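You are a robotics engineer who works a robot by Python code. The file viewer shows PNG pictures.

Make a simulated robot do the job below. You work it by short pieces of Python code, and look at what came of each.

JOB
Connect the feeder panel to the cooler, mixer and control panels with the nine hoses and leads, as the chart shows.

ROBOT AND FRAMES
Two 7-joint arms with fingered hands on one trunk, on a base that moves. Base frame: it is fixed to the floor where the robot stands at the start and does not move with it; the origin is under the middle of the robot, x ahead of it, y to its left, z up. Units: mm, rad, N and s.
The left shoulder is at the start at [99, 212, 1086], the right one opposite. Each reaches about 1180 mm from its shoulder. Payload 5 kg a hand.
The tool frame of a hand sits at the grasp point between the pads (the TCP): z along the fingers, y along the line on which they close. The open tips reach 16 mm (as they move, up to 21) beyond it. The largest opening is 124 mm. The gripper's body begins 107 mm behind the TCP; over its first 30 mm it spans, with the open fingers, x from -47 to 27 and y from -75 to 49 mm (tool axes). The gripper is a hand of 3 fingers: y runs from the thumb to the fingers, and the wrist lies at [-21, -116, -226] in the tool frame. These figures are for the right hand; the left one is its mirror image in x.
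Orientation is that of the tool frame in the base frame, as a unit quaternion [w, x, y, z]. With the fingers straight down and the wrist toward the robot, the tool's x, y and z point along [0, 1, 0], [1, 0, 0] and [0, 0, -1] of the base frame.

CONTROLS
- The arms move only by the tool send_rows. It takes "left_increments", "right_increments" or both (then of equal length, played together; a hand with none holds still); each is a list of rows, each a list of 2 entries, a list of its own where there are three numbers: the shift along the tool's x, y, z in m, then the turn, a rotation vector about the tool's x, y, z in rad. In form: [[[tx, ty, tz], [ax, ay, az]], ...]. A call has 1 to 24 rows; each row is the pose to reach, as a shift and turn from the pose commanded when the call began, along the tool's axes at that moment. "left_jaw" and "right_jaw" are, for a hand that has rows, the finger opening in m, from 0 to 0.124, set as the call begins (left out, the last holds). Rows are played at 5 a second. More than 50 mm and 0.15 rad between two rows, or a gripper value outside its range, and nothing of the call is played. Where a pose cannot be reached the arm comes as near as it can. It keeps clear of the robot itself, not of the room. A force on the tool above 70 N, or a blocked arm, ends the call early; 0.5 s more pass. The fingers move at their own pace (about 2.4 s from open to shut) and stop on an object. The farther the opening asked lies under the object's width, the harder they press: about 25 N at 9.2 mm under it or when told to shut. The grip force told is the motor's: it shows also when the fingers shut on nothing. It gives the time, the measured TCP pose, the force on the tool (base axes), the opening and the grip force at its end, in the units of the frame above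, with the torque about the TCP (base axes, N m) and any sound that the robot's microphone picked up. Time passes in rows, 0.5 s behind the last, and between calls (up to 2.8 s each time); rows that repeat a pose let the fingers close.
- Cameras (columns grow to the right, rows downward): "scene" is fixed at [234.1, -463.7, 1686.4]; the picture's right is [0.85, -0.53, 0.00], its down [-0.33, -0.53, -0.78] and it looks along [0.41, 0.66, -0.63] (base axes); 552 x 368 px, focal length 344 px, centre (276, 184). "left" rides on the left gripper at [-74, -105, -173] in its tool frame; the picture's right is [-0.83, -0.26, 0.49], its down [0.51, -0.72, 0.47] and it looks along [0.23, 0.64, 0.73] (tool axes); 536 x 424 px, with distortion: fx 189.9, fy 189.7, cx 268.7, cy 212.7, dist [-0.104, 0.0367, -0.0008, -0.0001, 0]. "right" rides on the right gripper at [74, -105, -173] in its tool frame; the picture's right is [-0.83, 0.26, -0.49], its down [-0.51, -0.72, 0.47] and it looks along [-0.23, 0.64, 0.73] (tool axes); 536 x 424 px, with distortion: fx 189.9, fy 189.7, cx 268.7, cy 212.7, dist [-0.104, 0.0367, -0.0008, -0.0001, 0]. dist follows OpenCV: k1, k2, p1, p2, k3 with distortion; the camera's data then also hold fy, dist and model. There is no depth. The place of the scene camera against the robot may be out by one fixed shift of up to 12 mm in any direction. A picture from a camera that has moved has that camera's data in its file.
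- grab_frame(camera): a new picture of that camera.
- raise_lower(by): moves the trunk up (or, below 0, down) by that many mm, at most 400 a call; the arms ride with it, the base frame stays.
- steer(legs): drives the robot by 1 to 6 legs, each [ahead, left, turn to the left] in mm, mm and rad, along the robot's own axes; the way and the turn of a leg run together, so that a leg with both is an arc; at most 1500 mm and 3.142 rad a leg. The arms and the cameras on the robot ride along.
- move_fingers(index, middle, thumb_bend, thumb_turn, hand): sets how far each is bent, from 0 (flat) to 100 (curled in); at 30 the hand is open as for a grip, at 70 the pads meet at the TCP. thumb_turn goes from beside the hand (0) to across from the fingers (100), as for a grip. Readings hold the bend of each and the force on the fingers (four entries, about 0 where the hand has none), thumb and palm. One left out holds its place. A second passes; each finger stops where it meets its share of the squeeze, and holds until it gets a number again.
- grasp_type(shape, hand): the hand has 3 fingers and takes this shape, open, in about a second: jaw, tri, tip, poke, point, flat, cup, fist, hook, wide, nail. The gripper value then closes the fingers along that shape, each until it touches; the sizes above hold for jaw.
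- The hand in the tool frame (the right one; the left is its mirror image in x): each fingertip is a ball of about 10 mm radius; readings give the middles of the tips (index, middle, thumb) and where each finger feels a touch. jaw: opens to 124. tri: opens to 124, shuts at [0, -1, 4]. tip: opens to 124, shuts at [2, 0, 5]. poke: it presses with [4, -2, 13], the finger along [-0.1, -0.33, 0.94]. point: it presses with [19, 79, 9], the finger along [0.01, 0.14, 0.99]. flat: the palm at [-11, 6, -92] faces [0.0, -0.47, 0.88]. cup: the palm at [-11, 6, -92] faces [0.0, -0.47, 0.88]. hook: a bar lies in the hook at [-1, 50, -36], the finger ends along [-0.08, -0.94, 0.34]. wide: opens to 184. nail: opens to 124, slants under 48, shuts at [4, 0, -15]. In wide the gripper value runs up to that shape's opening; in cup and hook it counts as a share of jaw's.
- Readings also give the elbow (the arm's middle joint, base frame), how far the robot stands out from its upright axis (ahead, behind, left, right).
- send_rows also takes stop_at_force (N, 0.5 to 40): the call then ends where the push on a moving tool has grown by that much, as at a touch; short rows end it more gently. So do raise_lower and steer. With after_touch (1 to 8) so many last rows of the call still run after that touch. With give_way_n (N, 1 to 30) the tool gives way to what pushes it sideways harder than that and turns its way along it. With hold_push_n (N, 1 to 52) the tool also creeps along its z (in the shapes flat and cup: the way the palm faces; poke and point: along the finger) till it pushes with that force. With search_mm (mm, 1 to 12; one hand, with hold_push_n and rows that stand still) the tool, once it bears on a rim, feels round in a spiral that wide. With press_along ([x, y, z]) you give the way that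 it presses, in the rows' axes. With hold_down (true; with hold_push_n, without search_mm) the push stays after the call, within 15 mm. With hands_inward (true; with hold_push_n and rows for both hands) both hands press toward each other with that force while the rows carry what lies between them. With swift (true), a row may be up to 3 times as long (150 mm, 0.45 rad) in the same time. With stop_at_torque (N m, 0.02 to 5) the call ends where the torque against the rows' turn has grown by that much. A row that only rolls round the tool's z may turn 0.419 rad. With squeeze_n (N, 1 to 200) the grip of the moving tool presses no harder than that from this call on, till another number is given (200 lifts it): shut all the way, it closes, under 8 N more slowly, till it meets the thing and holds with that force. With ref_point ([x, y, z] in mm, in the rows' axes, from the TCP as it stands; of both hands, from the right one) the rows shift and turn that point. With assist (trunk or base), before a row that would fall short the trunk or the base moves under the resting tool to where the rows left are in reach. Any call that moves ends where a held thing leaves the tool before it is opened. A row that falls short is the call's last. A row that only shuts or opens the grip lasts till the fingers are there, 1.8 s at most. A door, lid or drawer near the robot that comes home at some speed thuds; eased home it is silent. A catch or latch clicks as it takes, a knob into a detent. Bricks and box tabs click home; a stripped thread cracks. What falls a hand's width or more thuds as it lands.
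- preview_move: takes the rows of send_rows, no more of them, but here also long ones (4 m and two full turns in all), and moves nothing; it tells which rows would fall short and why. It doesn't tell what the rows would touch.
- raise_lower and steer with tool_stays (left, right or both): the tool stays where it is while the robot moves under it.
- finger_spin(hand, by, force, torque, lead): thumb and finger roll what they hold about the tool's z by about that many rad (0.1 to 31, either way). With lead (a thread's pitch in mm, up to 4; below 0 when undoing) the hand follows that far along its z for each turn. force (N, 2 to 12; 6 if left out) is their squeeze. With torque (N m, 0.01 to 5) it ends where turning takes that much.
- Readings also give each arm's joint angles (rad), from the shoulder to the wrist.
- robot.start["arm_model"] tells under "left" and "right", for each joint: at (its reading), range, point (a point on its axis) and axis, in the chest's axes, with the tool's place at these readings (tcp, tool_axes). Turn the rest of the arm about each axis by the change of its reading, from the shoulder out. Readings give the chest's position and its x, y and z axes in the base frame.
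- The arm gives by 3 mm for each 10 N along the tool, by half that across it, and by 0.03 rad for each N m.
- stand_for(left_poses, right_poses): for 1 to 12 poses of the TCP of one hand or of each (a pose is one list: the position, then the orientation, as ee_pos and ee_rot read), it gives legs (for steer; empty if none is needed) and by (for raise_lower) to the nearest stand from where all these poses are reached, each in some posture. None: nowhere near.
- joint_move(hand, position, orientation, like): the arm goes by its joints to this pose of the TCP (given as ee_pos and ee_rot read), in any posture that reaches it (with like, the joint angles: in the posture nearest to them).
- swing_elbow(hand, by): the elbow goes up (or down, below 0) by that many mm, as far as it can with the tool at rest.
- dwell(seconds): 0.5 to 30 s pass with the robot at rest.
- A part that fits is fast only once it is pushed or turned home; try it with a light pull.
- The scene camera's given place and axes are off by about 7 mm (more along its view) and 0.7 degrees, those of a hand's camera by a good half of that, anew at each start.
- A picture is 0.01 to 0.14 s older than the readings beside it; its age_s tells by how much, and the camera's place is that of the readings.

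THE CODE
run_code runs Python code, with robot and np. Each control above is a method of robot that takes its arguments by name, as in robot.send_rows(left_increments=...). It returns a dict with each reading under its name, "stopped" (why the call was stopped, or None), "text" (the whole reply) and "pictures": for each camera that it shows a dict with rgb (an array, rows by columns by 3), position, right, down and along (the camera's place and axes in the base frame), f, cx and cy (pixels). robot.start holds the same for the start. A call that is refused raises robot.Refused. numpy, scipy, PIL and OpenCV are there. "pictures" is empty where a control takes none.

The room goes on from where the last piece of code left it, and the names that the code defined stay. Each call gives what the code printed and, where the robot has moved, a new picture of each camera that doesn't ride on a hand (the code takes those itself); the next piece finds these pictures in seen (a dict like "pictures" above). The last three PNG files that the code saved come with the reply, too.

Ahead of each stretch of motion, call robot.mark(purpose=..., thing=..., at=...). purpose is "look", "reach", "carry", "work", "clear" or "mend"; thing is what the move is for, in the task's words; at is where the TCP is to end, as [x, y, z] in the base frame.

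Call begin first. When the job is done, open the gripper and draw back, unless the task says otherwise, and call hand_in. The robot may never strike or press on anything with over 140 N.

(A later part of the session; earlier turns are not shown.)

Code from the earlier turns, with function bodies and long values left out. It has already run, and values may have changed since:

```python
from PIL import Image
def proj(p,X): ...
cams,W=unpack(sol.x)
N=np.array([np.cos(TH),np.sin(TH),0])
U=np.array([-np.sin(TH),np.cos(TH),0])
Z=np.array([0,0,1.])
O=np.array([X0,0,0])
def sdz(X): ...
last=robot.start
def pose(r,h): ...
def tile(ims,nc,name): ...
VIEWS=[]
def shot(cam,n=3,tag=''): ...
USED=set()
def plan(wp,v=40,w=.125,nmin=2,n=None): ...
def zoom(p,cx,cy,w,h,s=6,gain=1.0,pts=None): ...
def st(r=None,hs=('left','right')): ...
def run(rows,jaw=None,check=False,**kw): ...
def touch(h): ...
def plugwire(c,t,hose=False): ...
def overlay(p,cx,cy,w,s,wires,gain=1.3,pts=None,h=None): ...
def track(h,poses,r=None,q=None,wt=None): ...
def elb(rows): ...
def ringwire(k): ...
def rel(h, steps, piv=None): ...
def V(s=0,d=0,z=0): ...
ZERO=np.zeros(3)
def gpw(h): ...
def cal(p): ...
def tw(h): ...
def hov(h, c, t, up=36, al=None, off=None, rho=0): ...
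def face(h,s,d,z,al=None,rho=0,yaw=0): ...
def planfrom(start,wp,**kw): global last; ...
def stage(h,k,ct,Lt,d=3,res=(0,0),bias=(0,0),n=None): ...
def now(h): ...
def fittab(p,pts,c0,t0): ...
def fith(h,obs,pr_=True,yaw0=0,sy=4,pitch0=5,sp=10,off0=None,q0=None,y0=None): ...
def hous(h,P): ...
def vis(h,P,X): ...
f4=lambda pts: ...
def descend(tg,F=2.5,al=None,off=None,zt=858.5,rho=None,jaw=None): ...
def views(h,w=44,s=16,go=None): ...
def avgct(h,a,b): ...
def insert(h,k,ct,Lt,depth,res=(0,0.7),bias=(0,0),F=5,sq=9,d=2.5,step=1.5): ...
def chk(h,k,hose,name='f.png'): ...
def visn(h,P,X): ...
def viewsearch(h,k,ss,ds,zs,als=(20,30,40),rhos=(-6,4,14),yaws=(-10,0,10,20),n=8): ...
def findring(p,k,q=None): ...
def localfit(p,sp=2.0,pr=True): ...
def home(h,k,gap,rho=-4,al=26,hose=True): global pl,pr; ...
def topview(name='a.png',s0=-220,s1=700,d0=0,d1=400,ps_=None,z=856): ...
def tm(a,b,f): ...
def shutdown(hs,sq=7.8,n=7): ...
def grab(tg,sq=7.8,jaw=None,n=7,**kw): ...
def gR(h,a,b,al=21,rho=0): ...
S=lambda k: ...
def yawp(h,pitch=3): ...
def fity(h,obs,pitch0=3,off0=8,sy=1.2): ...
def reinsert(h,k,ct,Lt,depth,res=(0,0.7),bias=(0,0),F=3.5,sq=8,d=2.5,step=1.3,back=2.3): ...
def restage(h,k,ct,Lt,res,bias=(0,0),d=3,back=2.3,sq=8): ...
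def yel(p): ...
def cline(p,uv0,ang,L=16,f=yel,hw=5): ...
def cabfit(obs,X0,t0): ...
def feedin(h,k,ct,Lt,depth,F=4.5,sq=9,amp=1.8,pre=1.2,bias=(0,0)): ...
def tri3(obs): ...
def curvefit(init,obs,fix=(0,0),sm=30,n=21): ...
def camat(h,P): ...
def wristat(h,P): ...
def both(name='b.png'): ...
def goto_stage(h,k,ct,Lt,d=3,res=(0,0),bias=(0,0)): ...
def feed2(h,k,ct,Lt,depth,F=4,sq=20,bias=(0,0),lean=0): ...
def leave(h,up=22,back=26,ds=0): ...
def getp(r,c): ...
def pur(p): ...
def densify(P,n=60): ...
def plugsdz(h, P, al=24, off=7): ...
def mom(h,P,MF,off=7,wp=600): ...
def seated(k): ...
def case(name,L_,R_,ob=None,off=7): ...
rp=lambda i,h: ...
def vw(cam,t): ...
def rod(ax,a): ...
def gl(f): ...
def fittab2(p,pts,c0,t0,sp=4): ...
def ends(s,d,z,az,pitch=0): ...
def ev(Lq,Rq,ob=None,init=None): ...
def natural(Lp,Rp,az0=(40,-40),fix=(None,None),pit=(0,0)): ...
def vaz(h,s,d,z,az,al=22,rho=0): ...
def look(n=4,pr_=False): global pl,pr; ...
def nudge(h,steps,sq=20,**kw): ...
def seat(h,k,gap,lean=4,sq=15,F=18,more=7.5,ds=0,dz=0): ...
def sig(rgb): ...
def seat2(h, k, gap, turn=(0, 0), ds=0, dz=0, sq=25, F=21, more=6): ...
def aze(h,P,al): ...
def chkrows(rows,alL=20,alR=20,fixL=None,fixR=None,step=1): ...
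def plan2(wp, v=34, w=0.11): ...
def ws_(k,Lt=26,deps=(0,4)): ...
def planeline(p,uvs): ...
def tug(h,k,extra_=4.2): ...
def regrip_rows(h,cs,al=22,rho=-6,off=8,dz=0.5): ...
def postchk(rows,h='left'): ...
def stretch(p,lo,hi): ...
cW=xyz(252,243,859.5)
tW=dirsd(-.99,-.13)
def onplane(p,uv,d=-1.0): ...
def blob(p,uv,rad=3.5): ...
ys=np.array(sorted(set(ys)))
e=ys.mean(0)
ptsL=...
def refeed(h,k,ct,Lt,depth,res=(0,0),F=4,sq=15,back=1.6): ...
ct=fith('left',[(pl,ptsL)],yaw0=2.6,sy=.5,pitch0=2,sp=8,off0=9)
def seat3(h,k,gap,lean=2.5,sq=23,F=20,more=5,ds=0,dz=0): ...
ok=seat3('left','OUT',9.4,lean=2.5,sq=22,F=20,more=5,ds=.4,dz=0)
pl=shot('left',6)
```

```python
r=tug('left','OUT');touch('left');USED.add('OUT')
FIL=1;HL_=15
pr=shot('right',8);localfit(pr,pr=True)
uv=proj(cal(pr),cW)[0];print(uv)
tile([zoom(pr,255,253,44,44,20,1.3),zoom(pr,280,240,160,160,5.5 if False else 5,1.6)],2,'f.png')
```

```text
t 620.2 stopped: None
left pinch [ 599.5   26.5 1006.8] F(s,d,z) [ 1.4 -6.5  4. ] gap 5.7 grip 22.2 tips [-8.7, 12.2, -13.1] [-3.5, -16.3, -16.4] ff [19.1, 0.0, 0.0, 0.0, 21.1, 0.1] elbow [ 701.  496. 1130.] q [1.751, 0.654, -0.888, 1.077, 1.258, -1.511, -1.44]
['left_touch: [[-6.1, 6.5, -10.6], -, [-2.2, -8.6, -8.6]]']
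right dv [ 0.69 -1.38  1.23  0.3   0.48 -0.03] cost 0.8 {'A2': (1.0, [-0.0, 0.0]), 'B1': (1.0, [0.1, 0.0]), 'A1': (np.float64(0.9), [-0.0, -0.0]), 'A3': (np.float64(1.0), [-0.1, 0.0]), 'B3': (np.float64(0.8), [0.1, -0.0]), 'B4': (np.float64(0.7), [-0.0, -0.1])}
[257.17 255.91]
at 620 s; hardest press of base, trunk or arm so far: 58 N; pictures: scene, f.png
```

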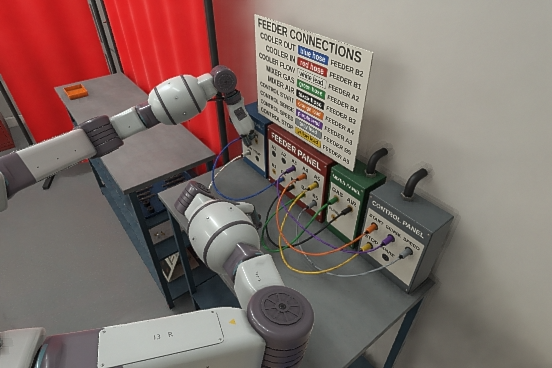

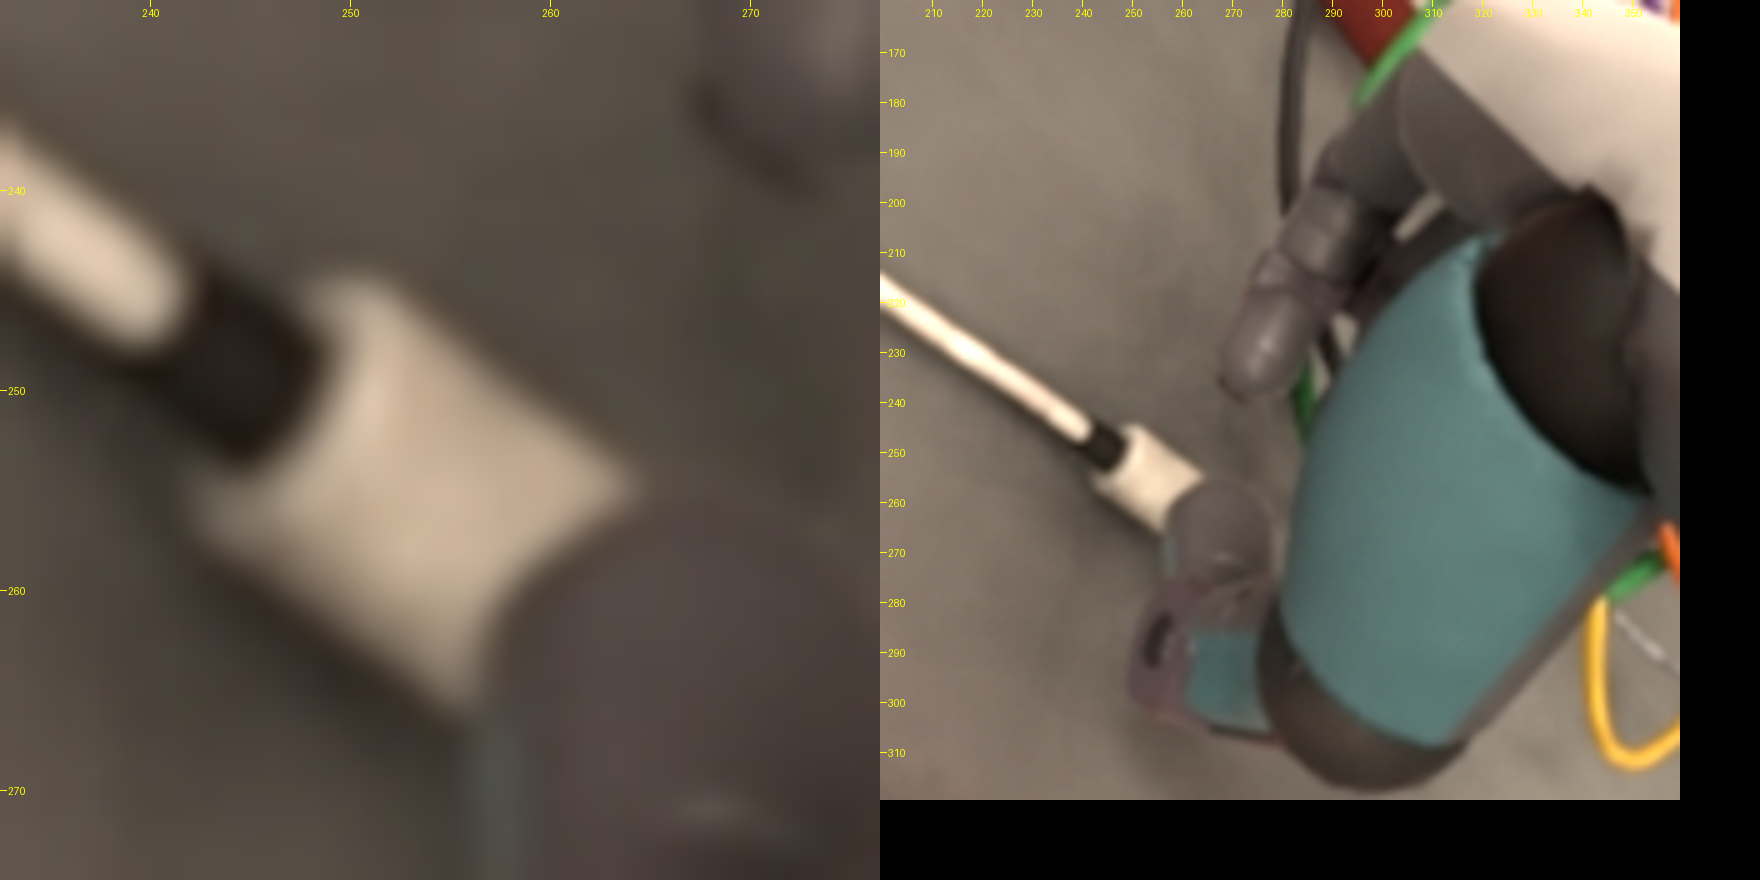

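```python
pts=[('edge',(253.5,245.75)),('edge',(263.5,253.1)),('edge',(244.5,259.75)),('edge',(254.5,266.25)),('R',(249.5,243.9)),('R',(241.5,255.75)),(-25,(239.7,245.7)),('axis',(233.5,240.75))]
cW2,tW2=fittab(pr,pts,cW,tW)
lv=rel('left',[(V(0,-.8,-.3),ZERO),(V(0,0.5,1.2),ZERO),(V(-1,7,11),ZERO),(V(-3,22,28),ZERO)])
wp=[vaz('left',600,120,1062,18,20,-18),vaz('left',612,235,1065,50,20,-8)]
rows={'left':lv+planfrom({'left':lv[-1]},{'left':wp})['left']}
elb(rows);postchk(rows)
robot.mark(purpose='clear',thing='blue hose plug in COOLER OUT',at=list(rows['left'][-1][0].round(1)))
r=run(rows,jaw={'left':22},check=True);st();look(3)
pr=shot('right',6);localfit(pr,pr=False)
tile([overlay(pr,255,253,44,18,plugwire(cW2,tW2,False),1.3),zoom(pl,268,212,530,420,2,1.3)],2,'f.png')
```

```text
table fit centre [253.81 246.11 859.5 ] dir(s,d) -0.984609180017301 -0.17477060000371378 cost 15.5 [ 2.1  2.9  3.3  2.3  1.1  0.1 -0.4 -0.5  0.4  0.1  0.2  0.1]
left 14 rows; elbow min z [ 809.  611. 1113.] end [ 850.  677. 1120.] margin 0.45
min distance to post axis (joints 5-7, camera, housing) [313. 114. 123. 137. 133.]
t 624.9 stopped: None
left pinch [ 613.4  236.3 1062.2] F(s,d,z) [-0.9 -0.5  0.7] gap 22.6 grip 0.1 tips [-4.7, 21.7, -14.1] [-3.5, -22.1, -15.6] ff [0.0, 0.0, 0.0, 0.0, 0.0, 0.0] elbow [ 851.  682. 1118.] q [1.426, 1.117, -0.656, 1.918, 1.175, -1.417, -0.223]
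right pinch [259.2 245.3 886.5] F(s,d,z) [-0.2  0.4  0.1] gap 23.9 grip 0.0 tips [5.3, 21.7, -13.9] [2.7, -22.1, -17.4] ff [0.0, 0.0, 0.0, 0.0, 0.1, 0.0] elbow [-152.  437. 1124.] q [1.824, 0.407, -1.623, 1.902, 0.553, -1.662, 1.265]
left 5 sockets; pinch pic [ 612.7  234.7 1062.1] read [ 613.4  236.3 1062.2]
right 6 sockets; pinch pic [258.4 243.8 886.1] read [259.2 245.3 886.5]
at 625 s; hardest press of base, trunk or arm so far: 58 N; pictures: scene
```

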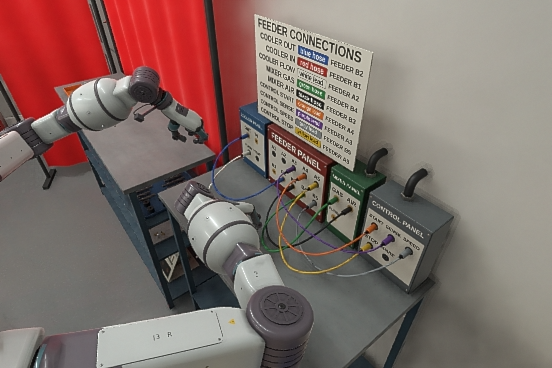

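```python
cW3=cW2+0.7*tW2
robot.mark(purpose='reach',thing='white lead, free plug',at=list(hov('right',cW3,tW2,0,20,7.8,4)[0].round(1)))
ok=grab({'right':(cW3,tW2)},off=7.8)
pr=shot('right',8);localfit(pr,pr=False)
tile([overlay(pr,270,250,44,18,plugwire(cW2,tW2,False),1.6),zoom(pr,270,250,44,44,18,1.6)],2,'f.png')
pl=shot('left',3);localfit(pl,pr=False)
Image.fromarray(np.hstack([pl['rgb'],pr['rgb']]).astype(np.uint8)).resize((1930,763),Image.LANCZOS).save('b.png')
```

```text
right shift [3.1 1.8 0. ] turn 2.5
>> stopped in row 6 (right hand): the force on the tool changed by as much as was asked; the commanded pose now lies on the row's line, as far along as the tool got
t 627.0 stopped: stopped in row 6 (right hand): the force on the tool changed by as much as was asked; the commanded pose now lies on the row's line, as far along as the tool got
right pinch [262.9 246.5 861.9] F(s,d,z) [ 0.1 -0.1  1.1] gap 23.6 grip 0.1 tips [5.3, 21.7, -13.9] [2.7, -22.1, -17.4] ff [0.2, 0.0, 0.0, 0.0, 1.3, 0.0] elbow [-148.  446. 1109.] q [1.796, 0.407, -1.648, 1.894, 0.511, -1.618, 1.243]
t 628.9 stopped: None
right pinch [263.  248.4 860.9] F(s,d,z) [ 0.1 -0.3  3.8] gap 11.4 grip 7.9 tips [5.9, 14.3, -14.4] [2.2, -17.7, -17.4] ff [6.1, 0.0, 0.0, 0.0, 3.2, 0.1] elbow [-147.  440. 1108.] q [1.794, 0.407, -1.648, 1.892, 0.508, -1.616, 1.244]
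['right_touch: [[7.6, 7.5, -11.4], -, [4.3, -8.4, -14.8]]']
at 629 s; hardest press of base, trunk or arm so far: 58 N; pictures: scene, f.png, b.png
```

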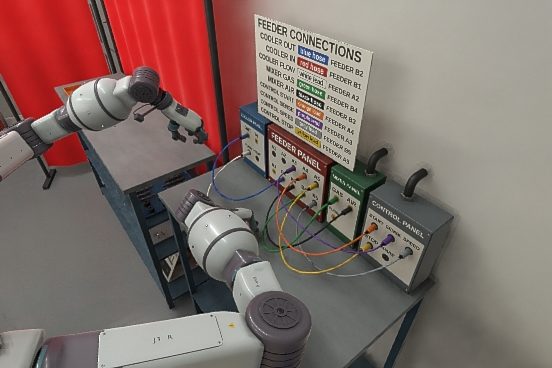

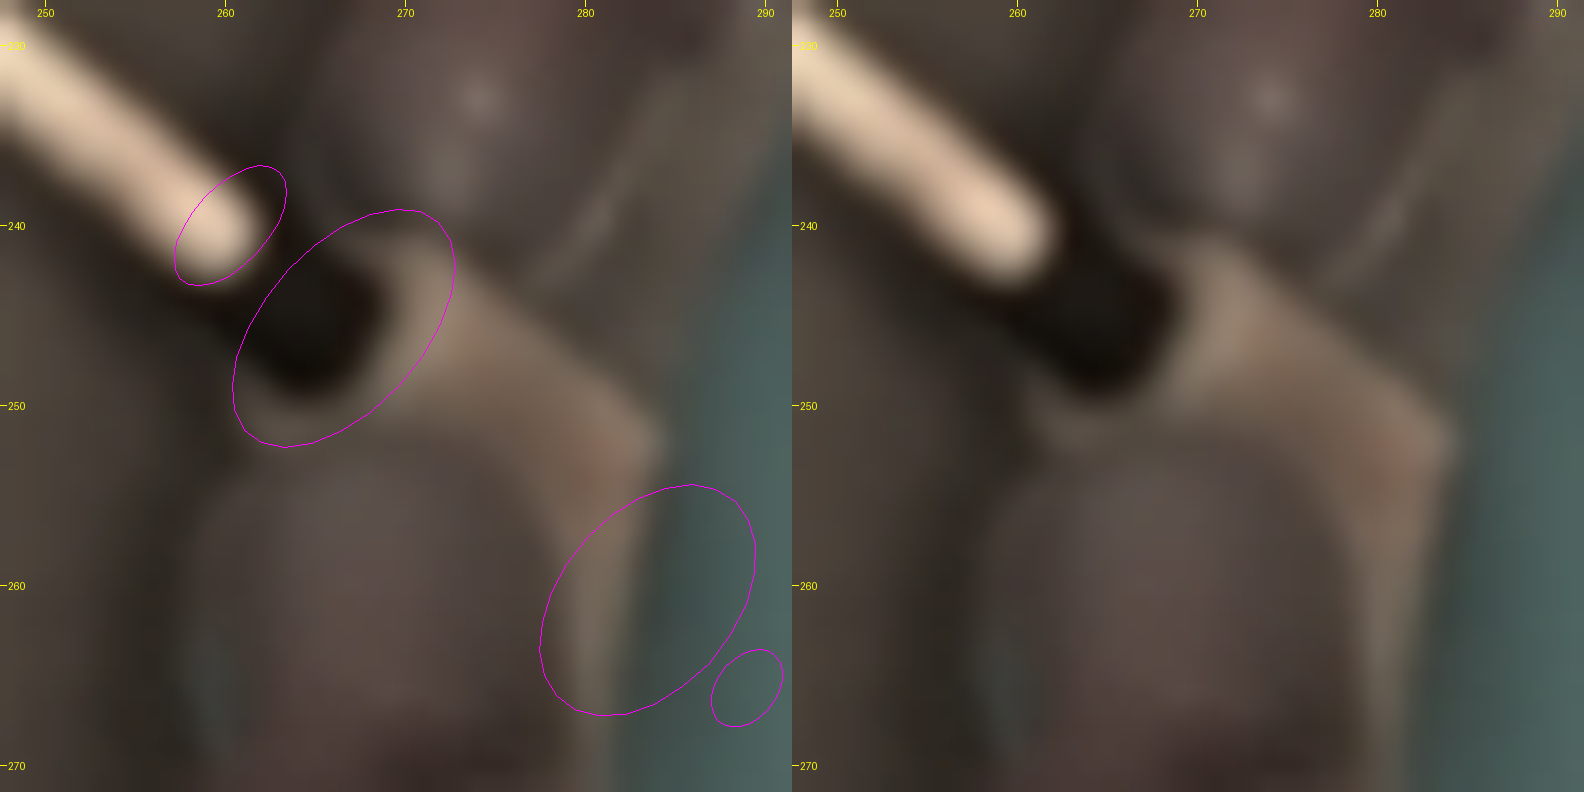

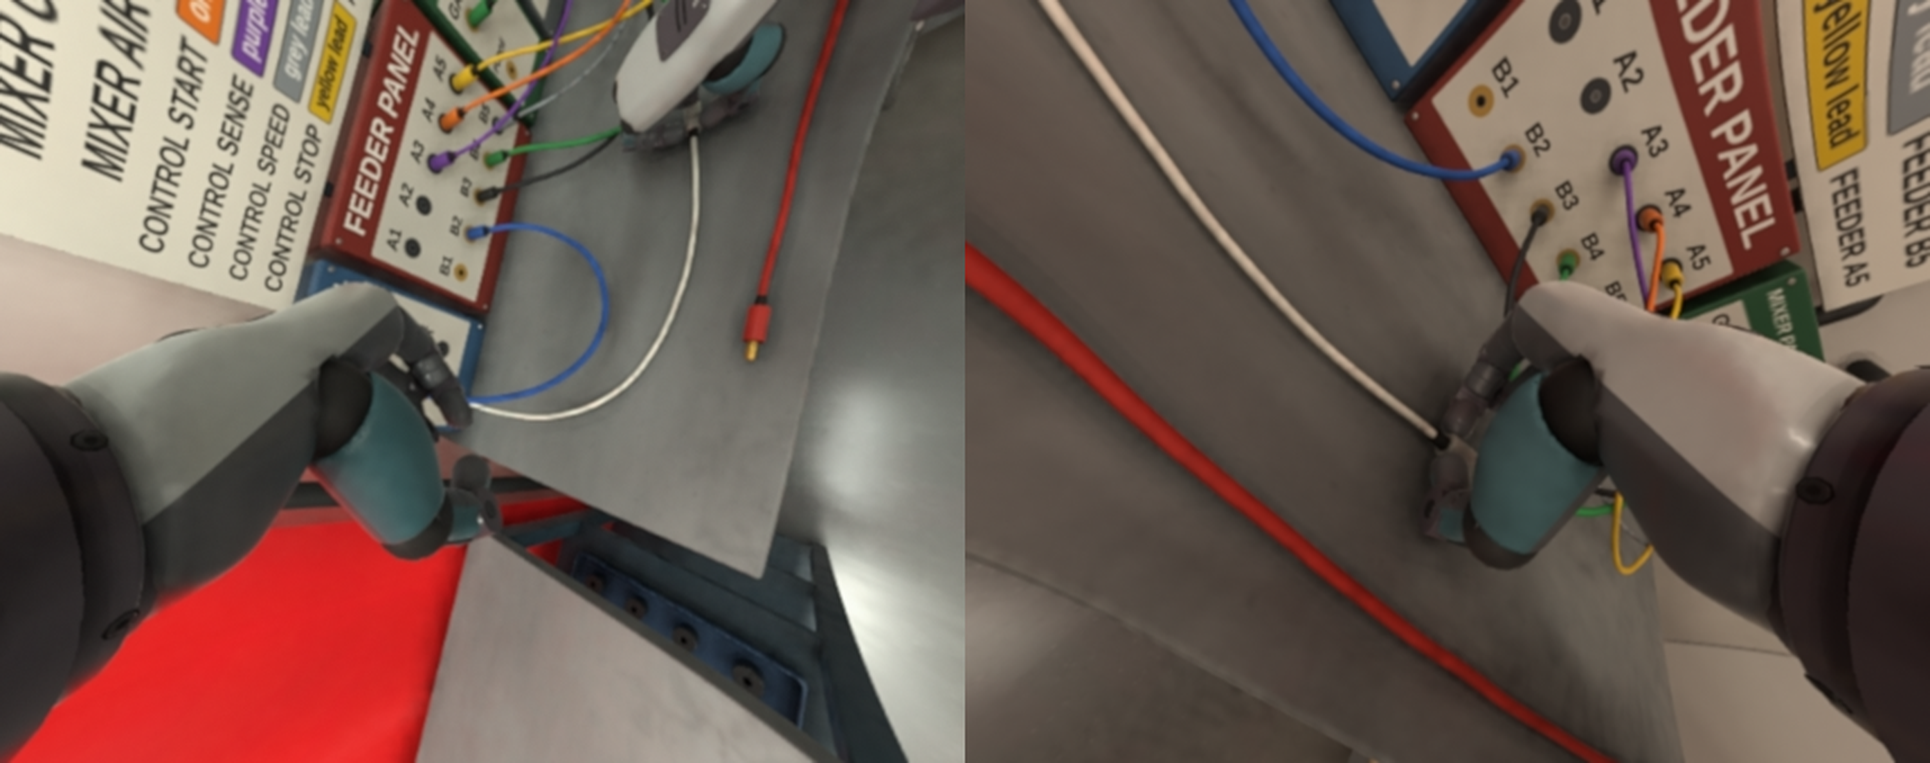

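```python
XB,_=ev((600.3,24,1002.3,0,0),(378.5,24,922.4,0,0))
def dense(X,k=4): 
    f=np.linspace(0,len(X)-1,(len(X)-1)*k+1);return np.array([np.interp(f,np.arange(len(X)),X[:,j]) for j in range(3)]).T
OB=[(dense(XB),3.5)]
LF=(600.3,24,922.4,0,0)
def natR(Rp,az,X,ob=OB,LF=LF):
    for it in range(5):
        X,o=ev(LF,(*Rp,az,0),ob=ob,init=X)
        if abs(o[3])<1.5: break
        o2=ev(LF,(*Rp,az+3,0),ob=ob,init=X)[1];az-=np.clip(o[3]/((o2[3]-o[3])/3),-15,15)
    print(Rp,'az %.0f'%az,o.round(),'low',X[X[:,2].argmin()].round(),'far',X[X[:,1].argmax()].round(),'gap to blue %.0f'%np.linalg.norm(X[:,None]-ob[0][0][None],axis=2).min());return az,X
X=None;az=-80
for Rp in [(263,248,861),(272,245,895),(300,232,950),(335,195,1000),(362,130,1020),(376,75,1012),(378.5,46,1005),(378.5,24,1002)]:
    az,X=natR(Rp,az,X)
print(ev(LF,(378.5,46,1005,0,0),ob=OB,init=X)[1].round(),ev(LF,(378.5,24,1002,0,0),ob=OB,init=X)[1].round())
```

```text
(263, 248, 861) az -70 [-21.  -0.  -6.  -0.] low [443. 279. 853.] far [404. 282. 854.] gap to blue 45
(272, 245, 895) az -68 [-24.  -1. -21.   0.] low [503. 262. 854.] far [409. 282. 867.] gap to blue 51
(300, 232, 950) az -57 [-24.  -4. -27.  -0.] low [544. 247. 872.] far [442. 291. 900.] gap to blue 49
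(335, 195, 1000) az -42 [-24.  -6. -29.   1.] low [572. 220. 885.] far [469. 287. 929.] gap to blue 44
(362, 130, 1020) az -19 [-25.  -2. -28.   0.] low [570. 200. 889.] far [466. 264. 932.] gap to blue 31
(376, 75, 1012) az -4 [-25.   1. -27.   0.] low [543. 209. 886.] far [475. 239. 906.] gap to blue 18
(378.5, 46, 1005) az 2 [-25.   3. -27.   0.] low [532. 203. 885.] far [479. 223. 896.] gap to blue 8
(378.5, 24, 1002) az -1 [-28.   7. -32.  -0.] low [527. 199. 880.] far [472. 214. 891.] gap to blue 7
[-25.   2. -27.   1.] [-27.   7. -33.  -2.]
at 629 s; hardest press of base, trunk or arm so far: 58 N; pictures: none, as the robot has not moved
```

```python
wr=[vaz('right',265,247,874,-76,20,4),vaz('right',274,245,900,-68,20,2),vaz('right',300,232,952,-57,20,-2),vaz('right',336,195,1003,-42,20,-7),vaz('right',365,130,1022,-19,20,-13),face('right',378.5,47,1005,20,-16)]
rows=plan({'right':wr},v=30,w=.10);elb(rows);print(hous('right',rows['right'][-1]))
oR=track('right',rows['right']);print('wrist gap',min(np.linalg.norm(a[1][5]-track('left',[pose(last,'left')])[0][1][5]) for a in oR).round())
robot.mark(purpose='carry',thing='white lead plug to A2',at=list(rows['right'][-1][0].round(1)))
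r=run(rows,jaw={'right':0},squeeze_n=14,check=True);st();touch('right');look(3)
pr=shot('right',12);localfit(pr,pr=True);pl=shot('left',8);localfit(pl,pr=True)
uv=proj(cal(pl),W['A2']-25*N)[0]
tile([overlay(pr,270,250,44,20,ringwire('A2'),1.5),overlay(pl,*uv,44,20,ringwire('A2'),1.3)],2,'f.png')
Image.fromarray(np.hstack([pl['rgb'],pr['rgb']]).astype(np.uint8)).resize((1930,763),Image.LANCZOS).save('b.png')
```

```text
right 17 rows; elbow min z [-152.  443. 1114.] end [   8.  401. 1212.] margin 0.41
[ 362.5    40.36 1186.44]
wrist gap 337.0
t 632.9 stopped: None
left pinch [ 611.1  235.9 1062.3] F(s,d,z) [0.1 0.2 0.2] gap 22.6 grip 0.2 tips [-4.7, 21.7, -14.1] [-3.5, -22.1, -15.6] ff [0.0, 0.1, 0.0, 0.1, 0.0, 0.0] elbow [ 848.  680. 1116.] q [1.431, 1.117, -0.654, 1.92, 1.176, -1.422, -0.223]
right pinch [ 381.2   47.6 1001.2] F(s,d,z) [-0.  -0.3  0. ] gap 8.5 grip 6.1 tips [5.9, 14.1, -14.1] [3.9, -15.2, -16.8] ff [9.4, 0.0, 0.1, 0.0, 9.2, 0.0] elbow [   5.  404. 1206.] q [2.002, 0.073, -1.436, 0.963, 1.475, -1.168, -0.848]
['right_touch: [[5.4, 7.2, -12.2], -, [1.8, -7.9, -13.0]]']
left 4 sockets; pinch pic [ 612.   235.8 1062.4] read [ 611.1  235.9 1062.3]
right 4 sockets; pinch pic [ 380.9   46.5 1002.3] read [ 381.2   47.6 1001.2]
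right dv [ 1.12  0.43  0.2   0.25  0.37 -0.3 ] cost 0.4 {'A3': (np.float64(0.6), [0.1, 0.1]), 'B3': (np.float64(0.5), [-0.2, -0.0]), 'B4': (np.float64(0.8), [-0.1, -0.0]), 'B5': (np.float64(1.0), [0.1, -0.0])}
left dv [-0.73  0.42  0.19 -0.66 -0.72  0.02] cost 0.6 {'B1': (1.0, [-0.0, 0.1]), 'HEAT': (np.float64(0.5), [0.1, -0.2]), 'A1': (1, [-0.0, -0.0]), 'A2': (np.float64(0.4), [0.1, -0.1])}
at 633 s; hardest press of base, trunk or arm so far: 58 N; pictures: scene, f.png, b.png
```

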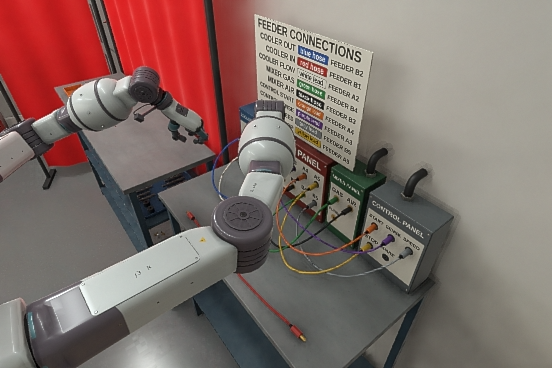

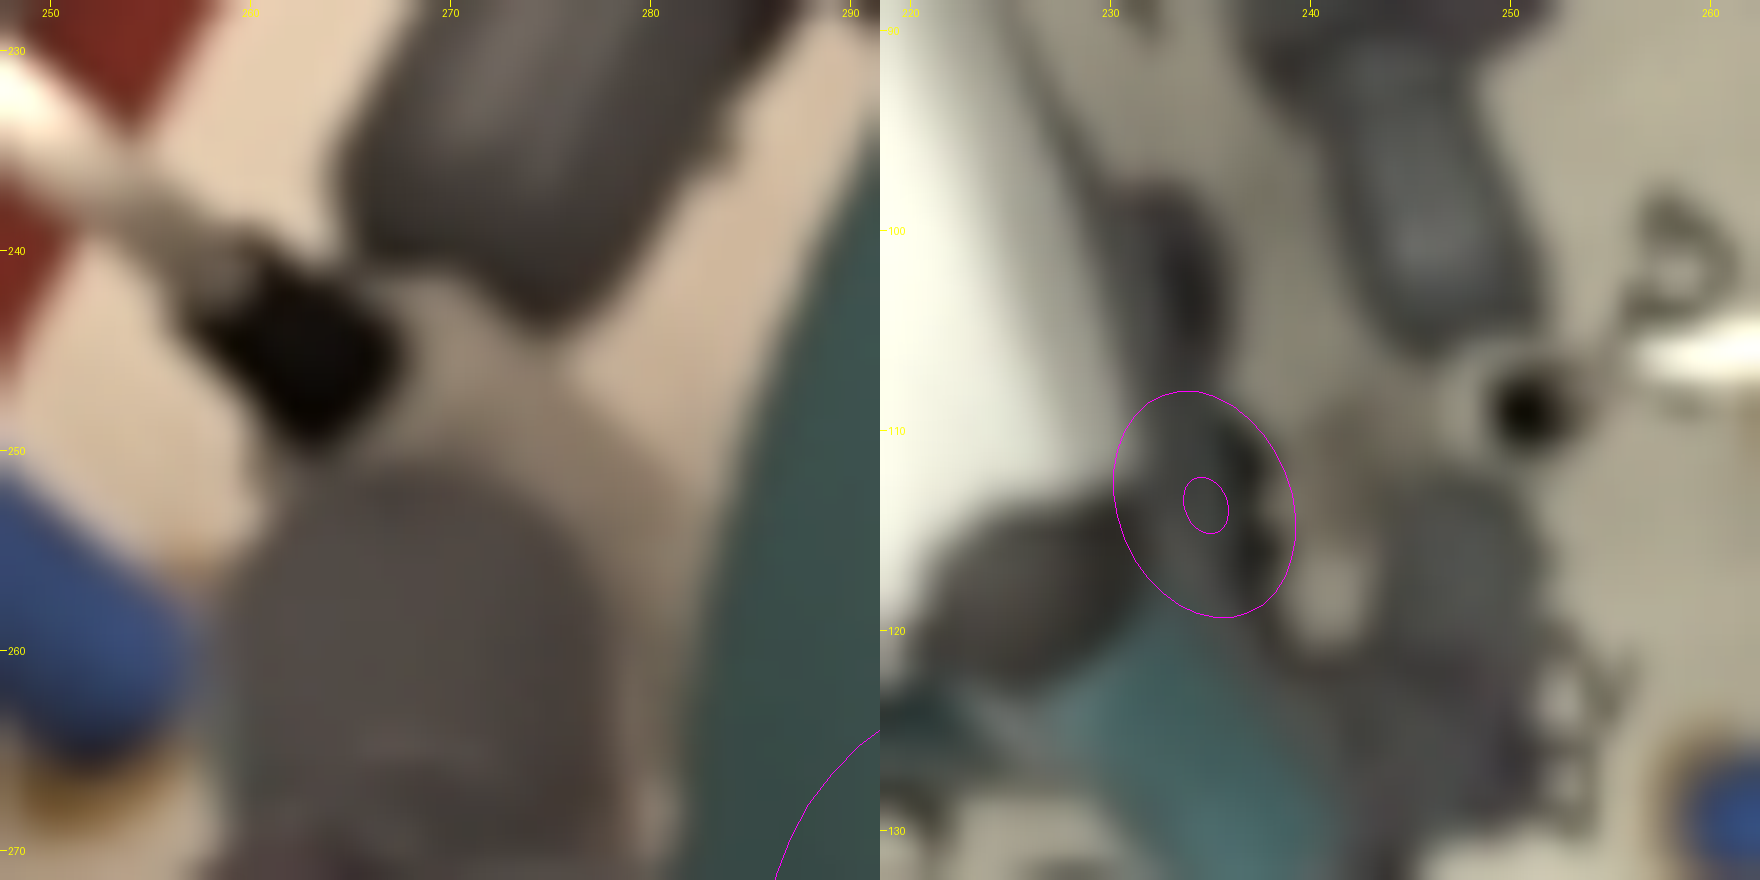

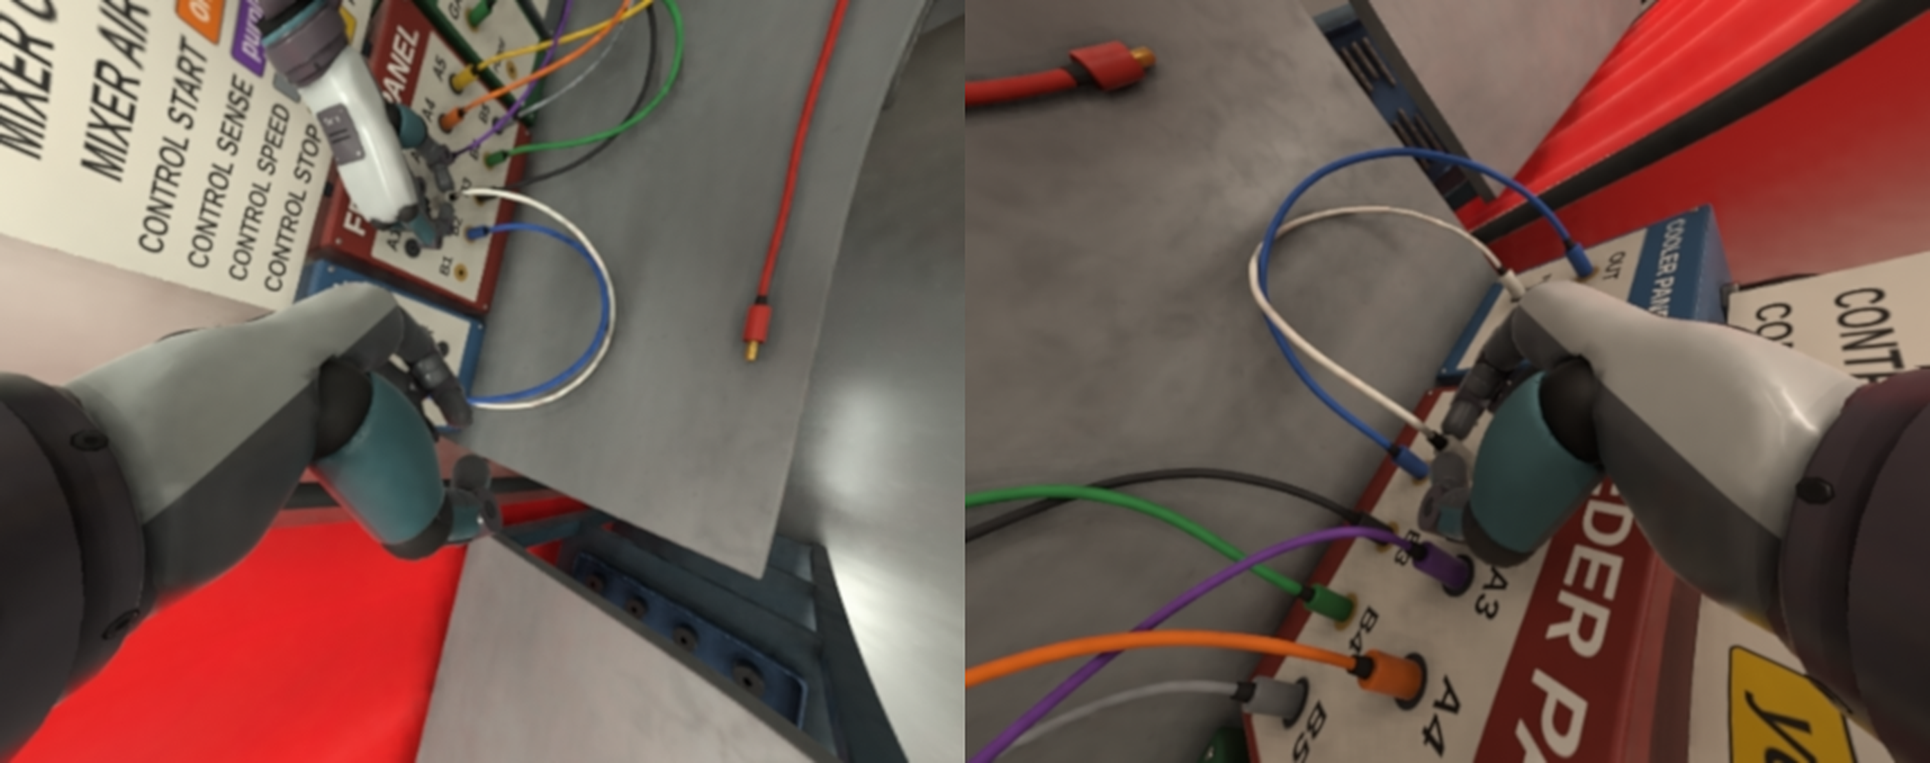

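```python
pl=shot('left',16);localfit(pl,pr=False)
ptsR=[('edge',(277,246.75)),('edge',(282,251.75)),('R',(259.8,250.5)),(-25,(258.6,241.4))]
ct=fith('right',[(pr,ptsR)],yaw0=2.2,sy=1.2,pitch0=1,sp=5,off0=9.5)
a=stretch(pr,50,150);b=stretch(pl,30,140)
tile([overlay(a,272,253,40,22,plugwire(*ct,False),1),zoom(a,272,253,40,40,22,1),overlay(b,244,111,26,34,plugwire(*ct,False),1),zoom(b,244,111,26,26,34,1)],2,'f.png')
```

```text
right pitch,yaw,off,dy,dz [-0.59  1.89 10.98 -0.5  -2.35] bias [-0.09  0.14] cost 1.6 
  tip(27) [380.28   8.62 997.21] +- [0.71 0.87 1.55] dir(s,z) deg [ 1.55 -1.13] tool c,t [-3.78 -0.56 -7.32] [-0.94  0.03  0.35]
at 633 s; hardest press of base, trunk or arm so far: 58 N; pictures: f.png
```

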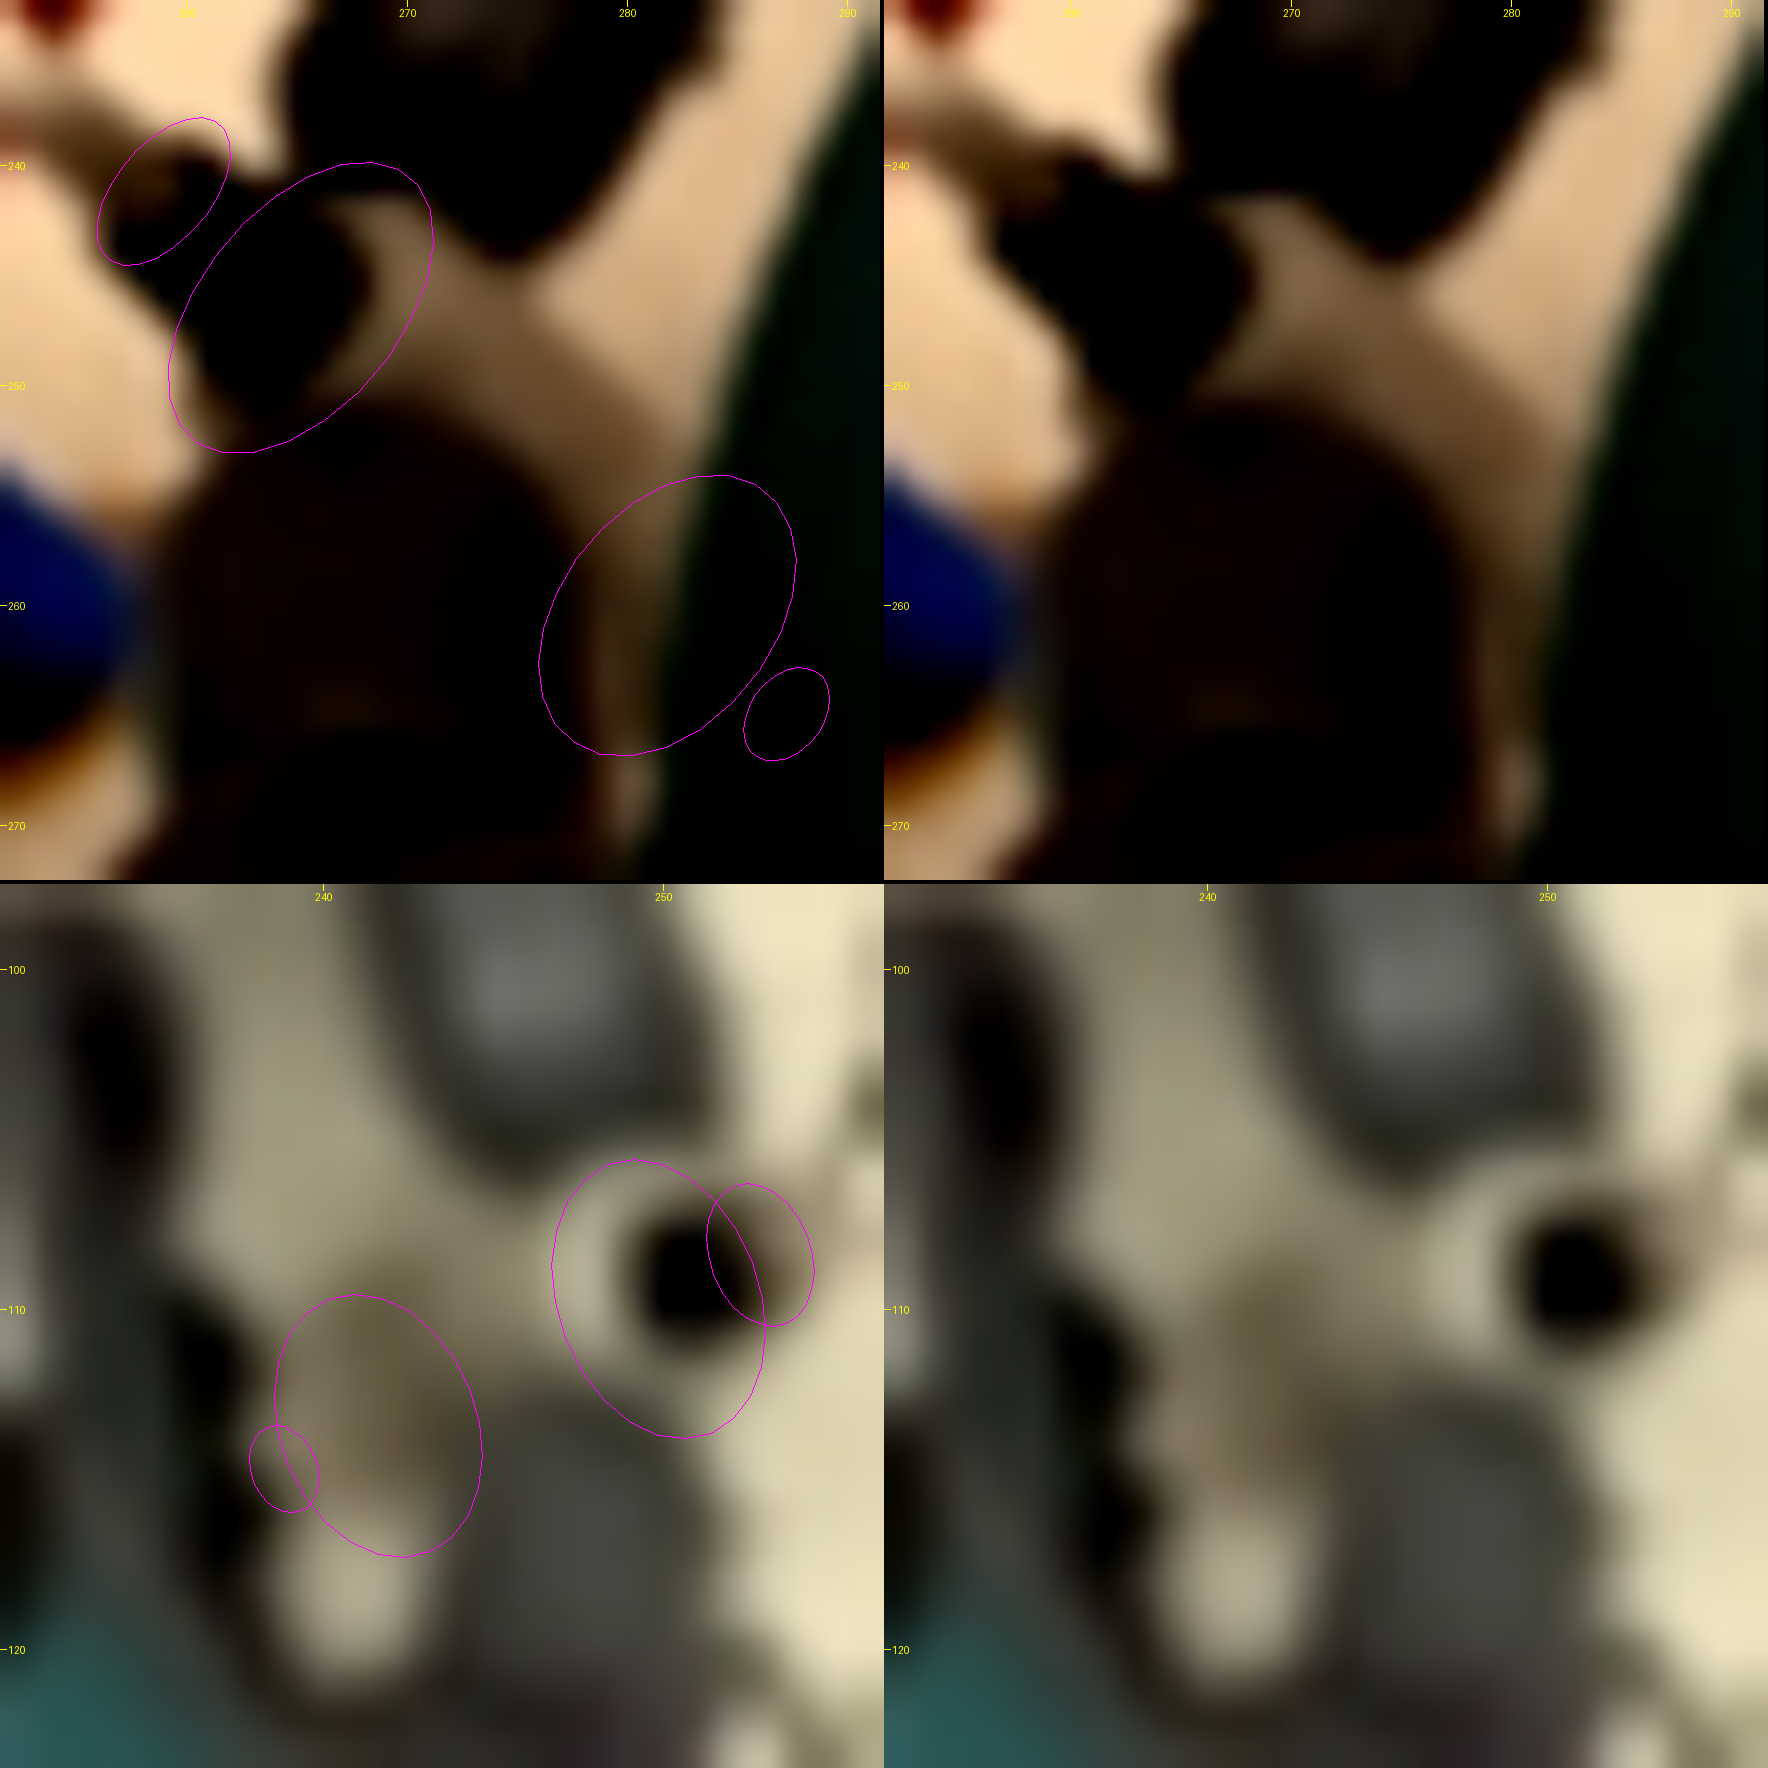

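```python
ptsR=[('edge',(277,247.0)),('edge',(281.6,251.9)),('R',(259.5,250.5)),('F',(280.1,266.2)),(-25,(258.7,241.4))]
ptsL=[('edge',(242,108.3)),('edge',(242,116)),(25,(238.4,113.7)),(-19,(250.9,109.3))]
ct=fith('right',[(pr,ptsR),(pl,ptsL)],yaw0=2.0,sy=2,pitch0=1,sp=5,off0=9.5)
print(sdz(ct[0]+26*ct[1]))
tile([overlay(a,272,253,40,22,plugwire(*ct,False),1),overlay(b,244,111,26,34,plugwire(*ct,False)+ringwire('A2'),1)],2,'f.png')
```

```text
right pitch,yaw,off,dy,dz [ 0.32  0.57 10.86 -0.56 -2.43] bias [-0.18  0.07 -0.37 -0.37] cost 6.0 
  tip(27) [379.57   8.65 997.92] +- [0.59 0.73 0.94] dir(s,z) deg [0.54 0.11] tool c,t [-3.76 -0.82 -7.39] [-0.94  0.01  0.34]
[379.56   9.65 997.92]
at 633 s; hardest press of base, trunk or arm so far: 58 N; pictures: f.png
```

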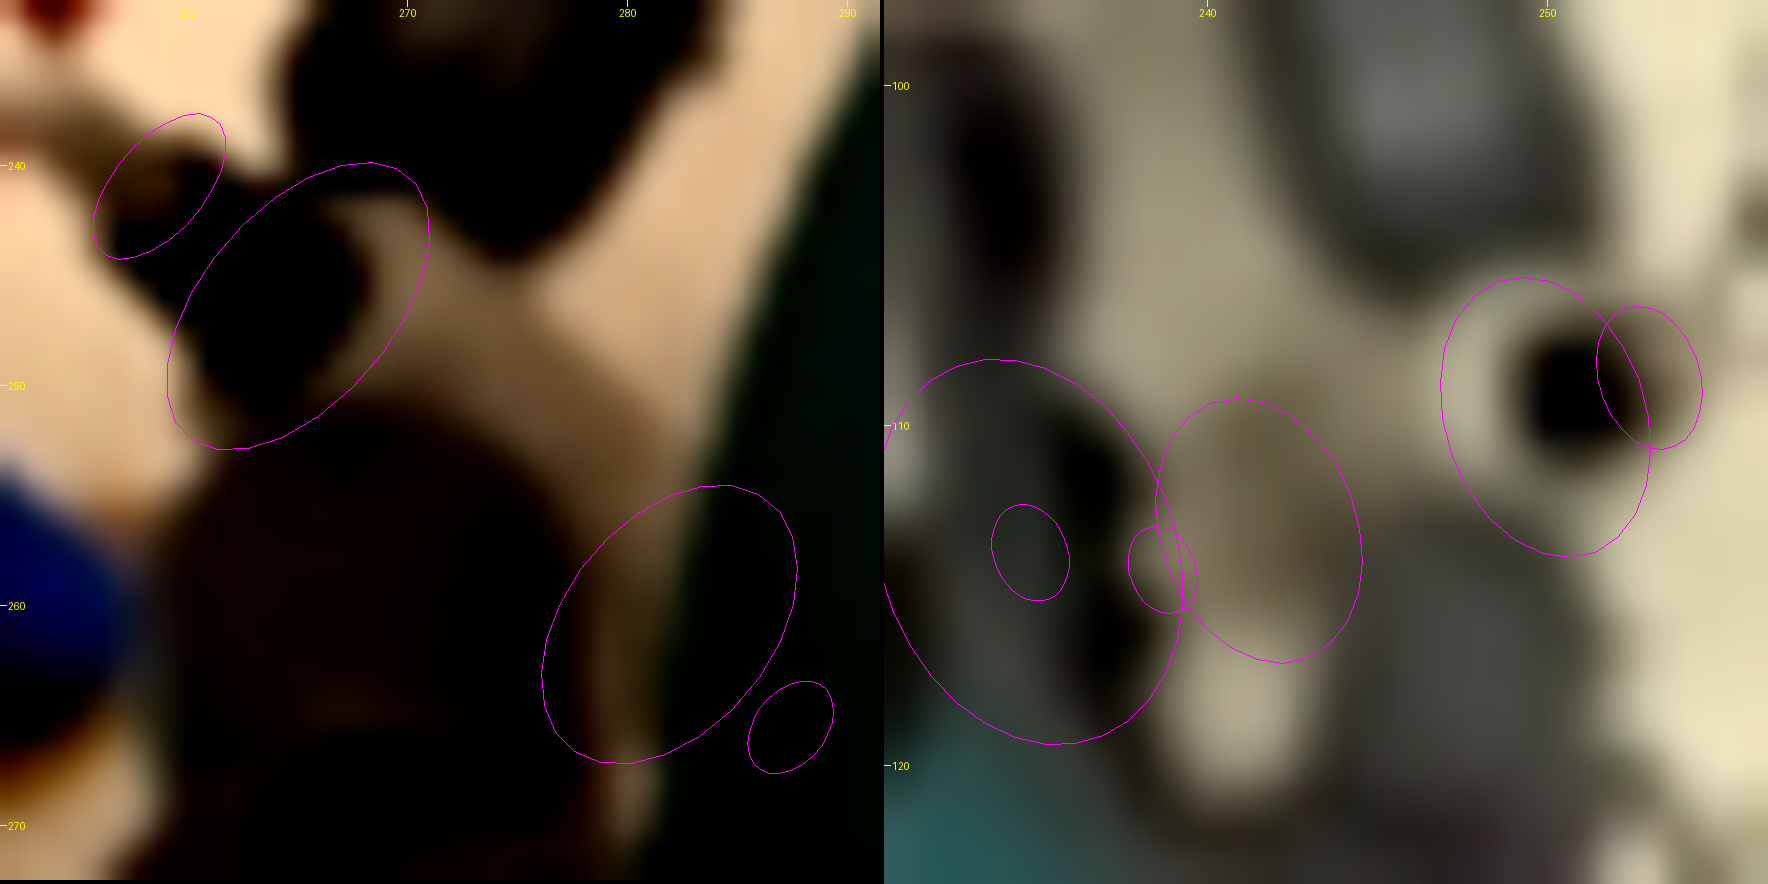

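```python
goto_stage('right','A2',ct,26,3.5,(0,0),bias=(.2,-.3))
pr=shot('right',8);localfit(pr,pr=False);pl=shot('left',8);localfit(pl,pr=False);ct=now('right');print(sdz(ct[0]+26*ct[1]));touch('right')
a=stretch(pr,30,170);b=stretch(pl,30,140)
tile([overlay(a,272,253,40,22,plugwire(*ct,False),1),overlay(b,240,111,26,34,plugwire(*ct,False)+ringwire('A2'),1)],2,'f.png')
```

```text
right shift [-0.9 -6.2  4.1] turn 0.5
t 633.8 stopped: None
right pinch [ 378.4   39.4 1006.9] F(s,d,z) [-0.1  0.6 -0.9] gap 7.5 grip 6.2 tips [5.0, 13.2, -14.0] [3.1, -17.1, -15.4] ff [5.7, 0.1, 0.1, 0.0, 5.8, 0.0] elbow [  16.  406. 1212.] q [2.004, 0.058, -1.443, 0.925, 1.487, -1.162, -0.862]
left 3 sockets; pinch pic [ 612.3  235.6 1062.2] read [ 611.5  235.5 1061.9]
right 7 sockets; pinch pic [ 379.1   37.7 1005.9] read [ 378.4   39.4 1006.9]
tip [ 378.9    1.9 1001.6] socket [ 378.5   -0.  1002.3] [0.  0.1]
[ 378.92    1.89 1001.61]
['right_touch: [[5.8, 5.5, -13.5], -, [4.2, -9.3, -13.3]]']
at 634 s; hardest press of base, trunk or arm so far: 58 N; pictures: scene, f.png
```

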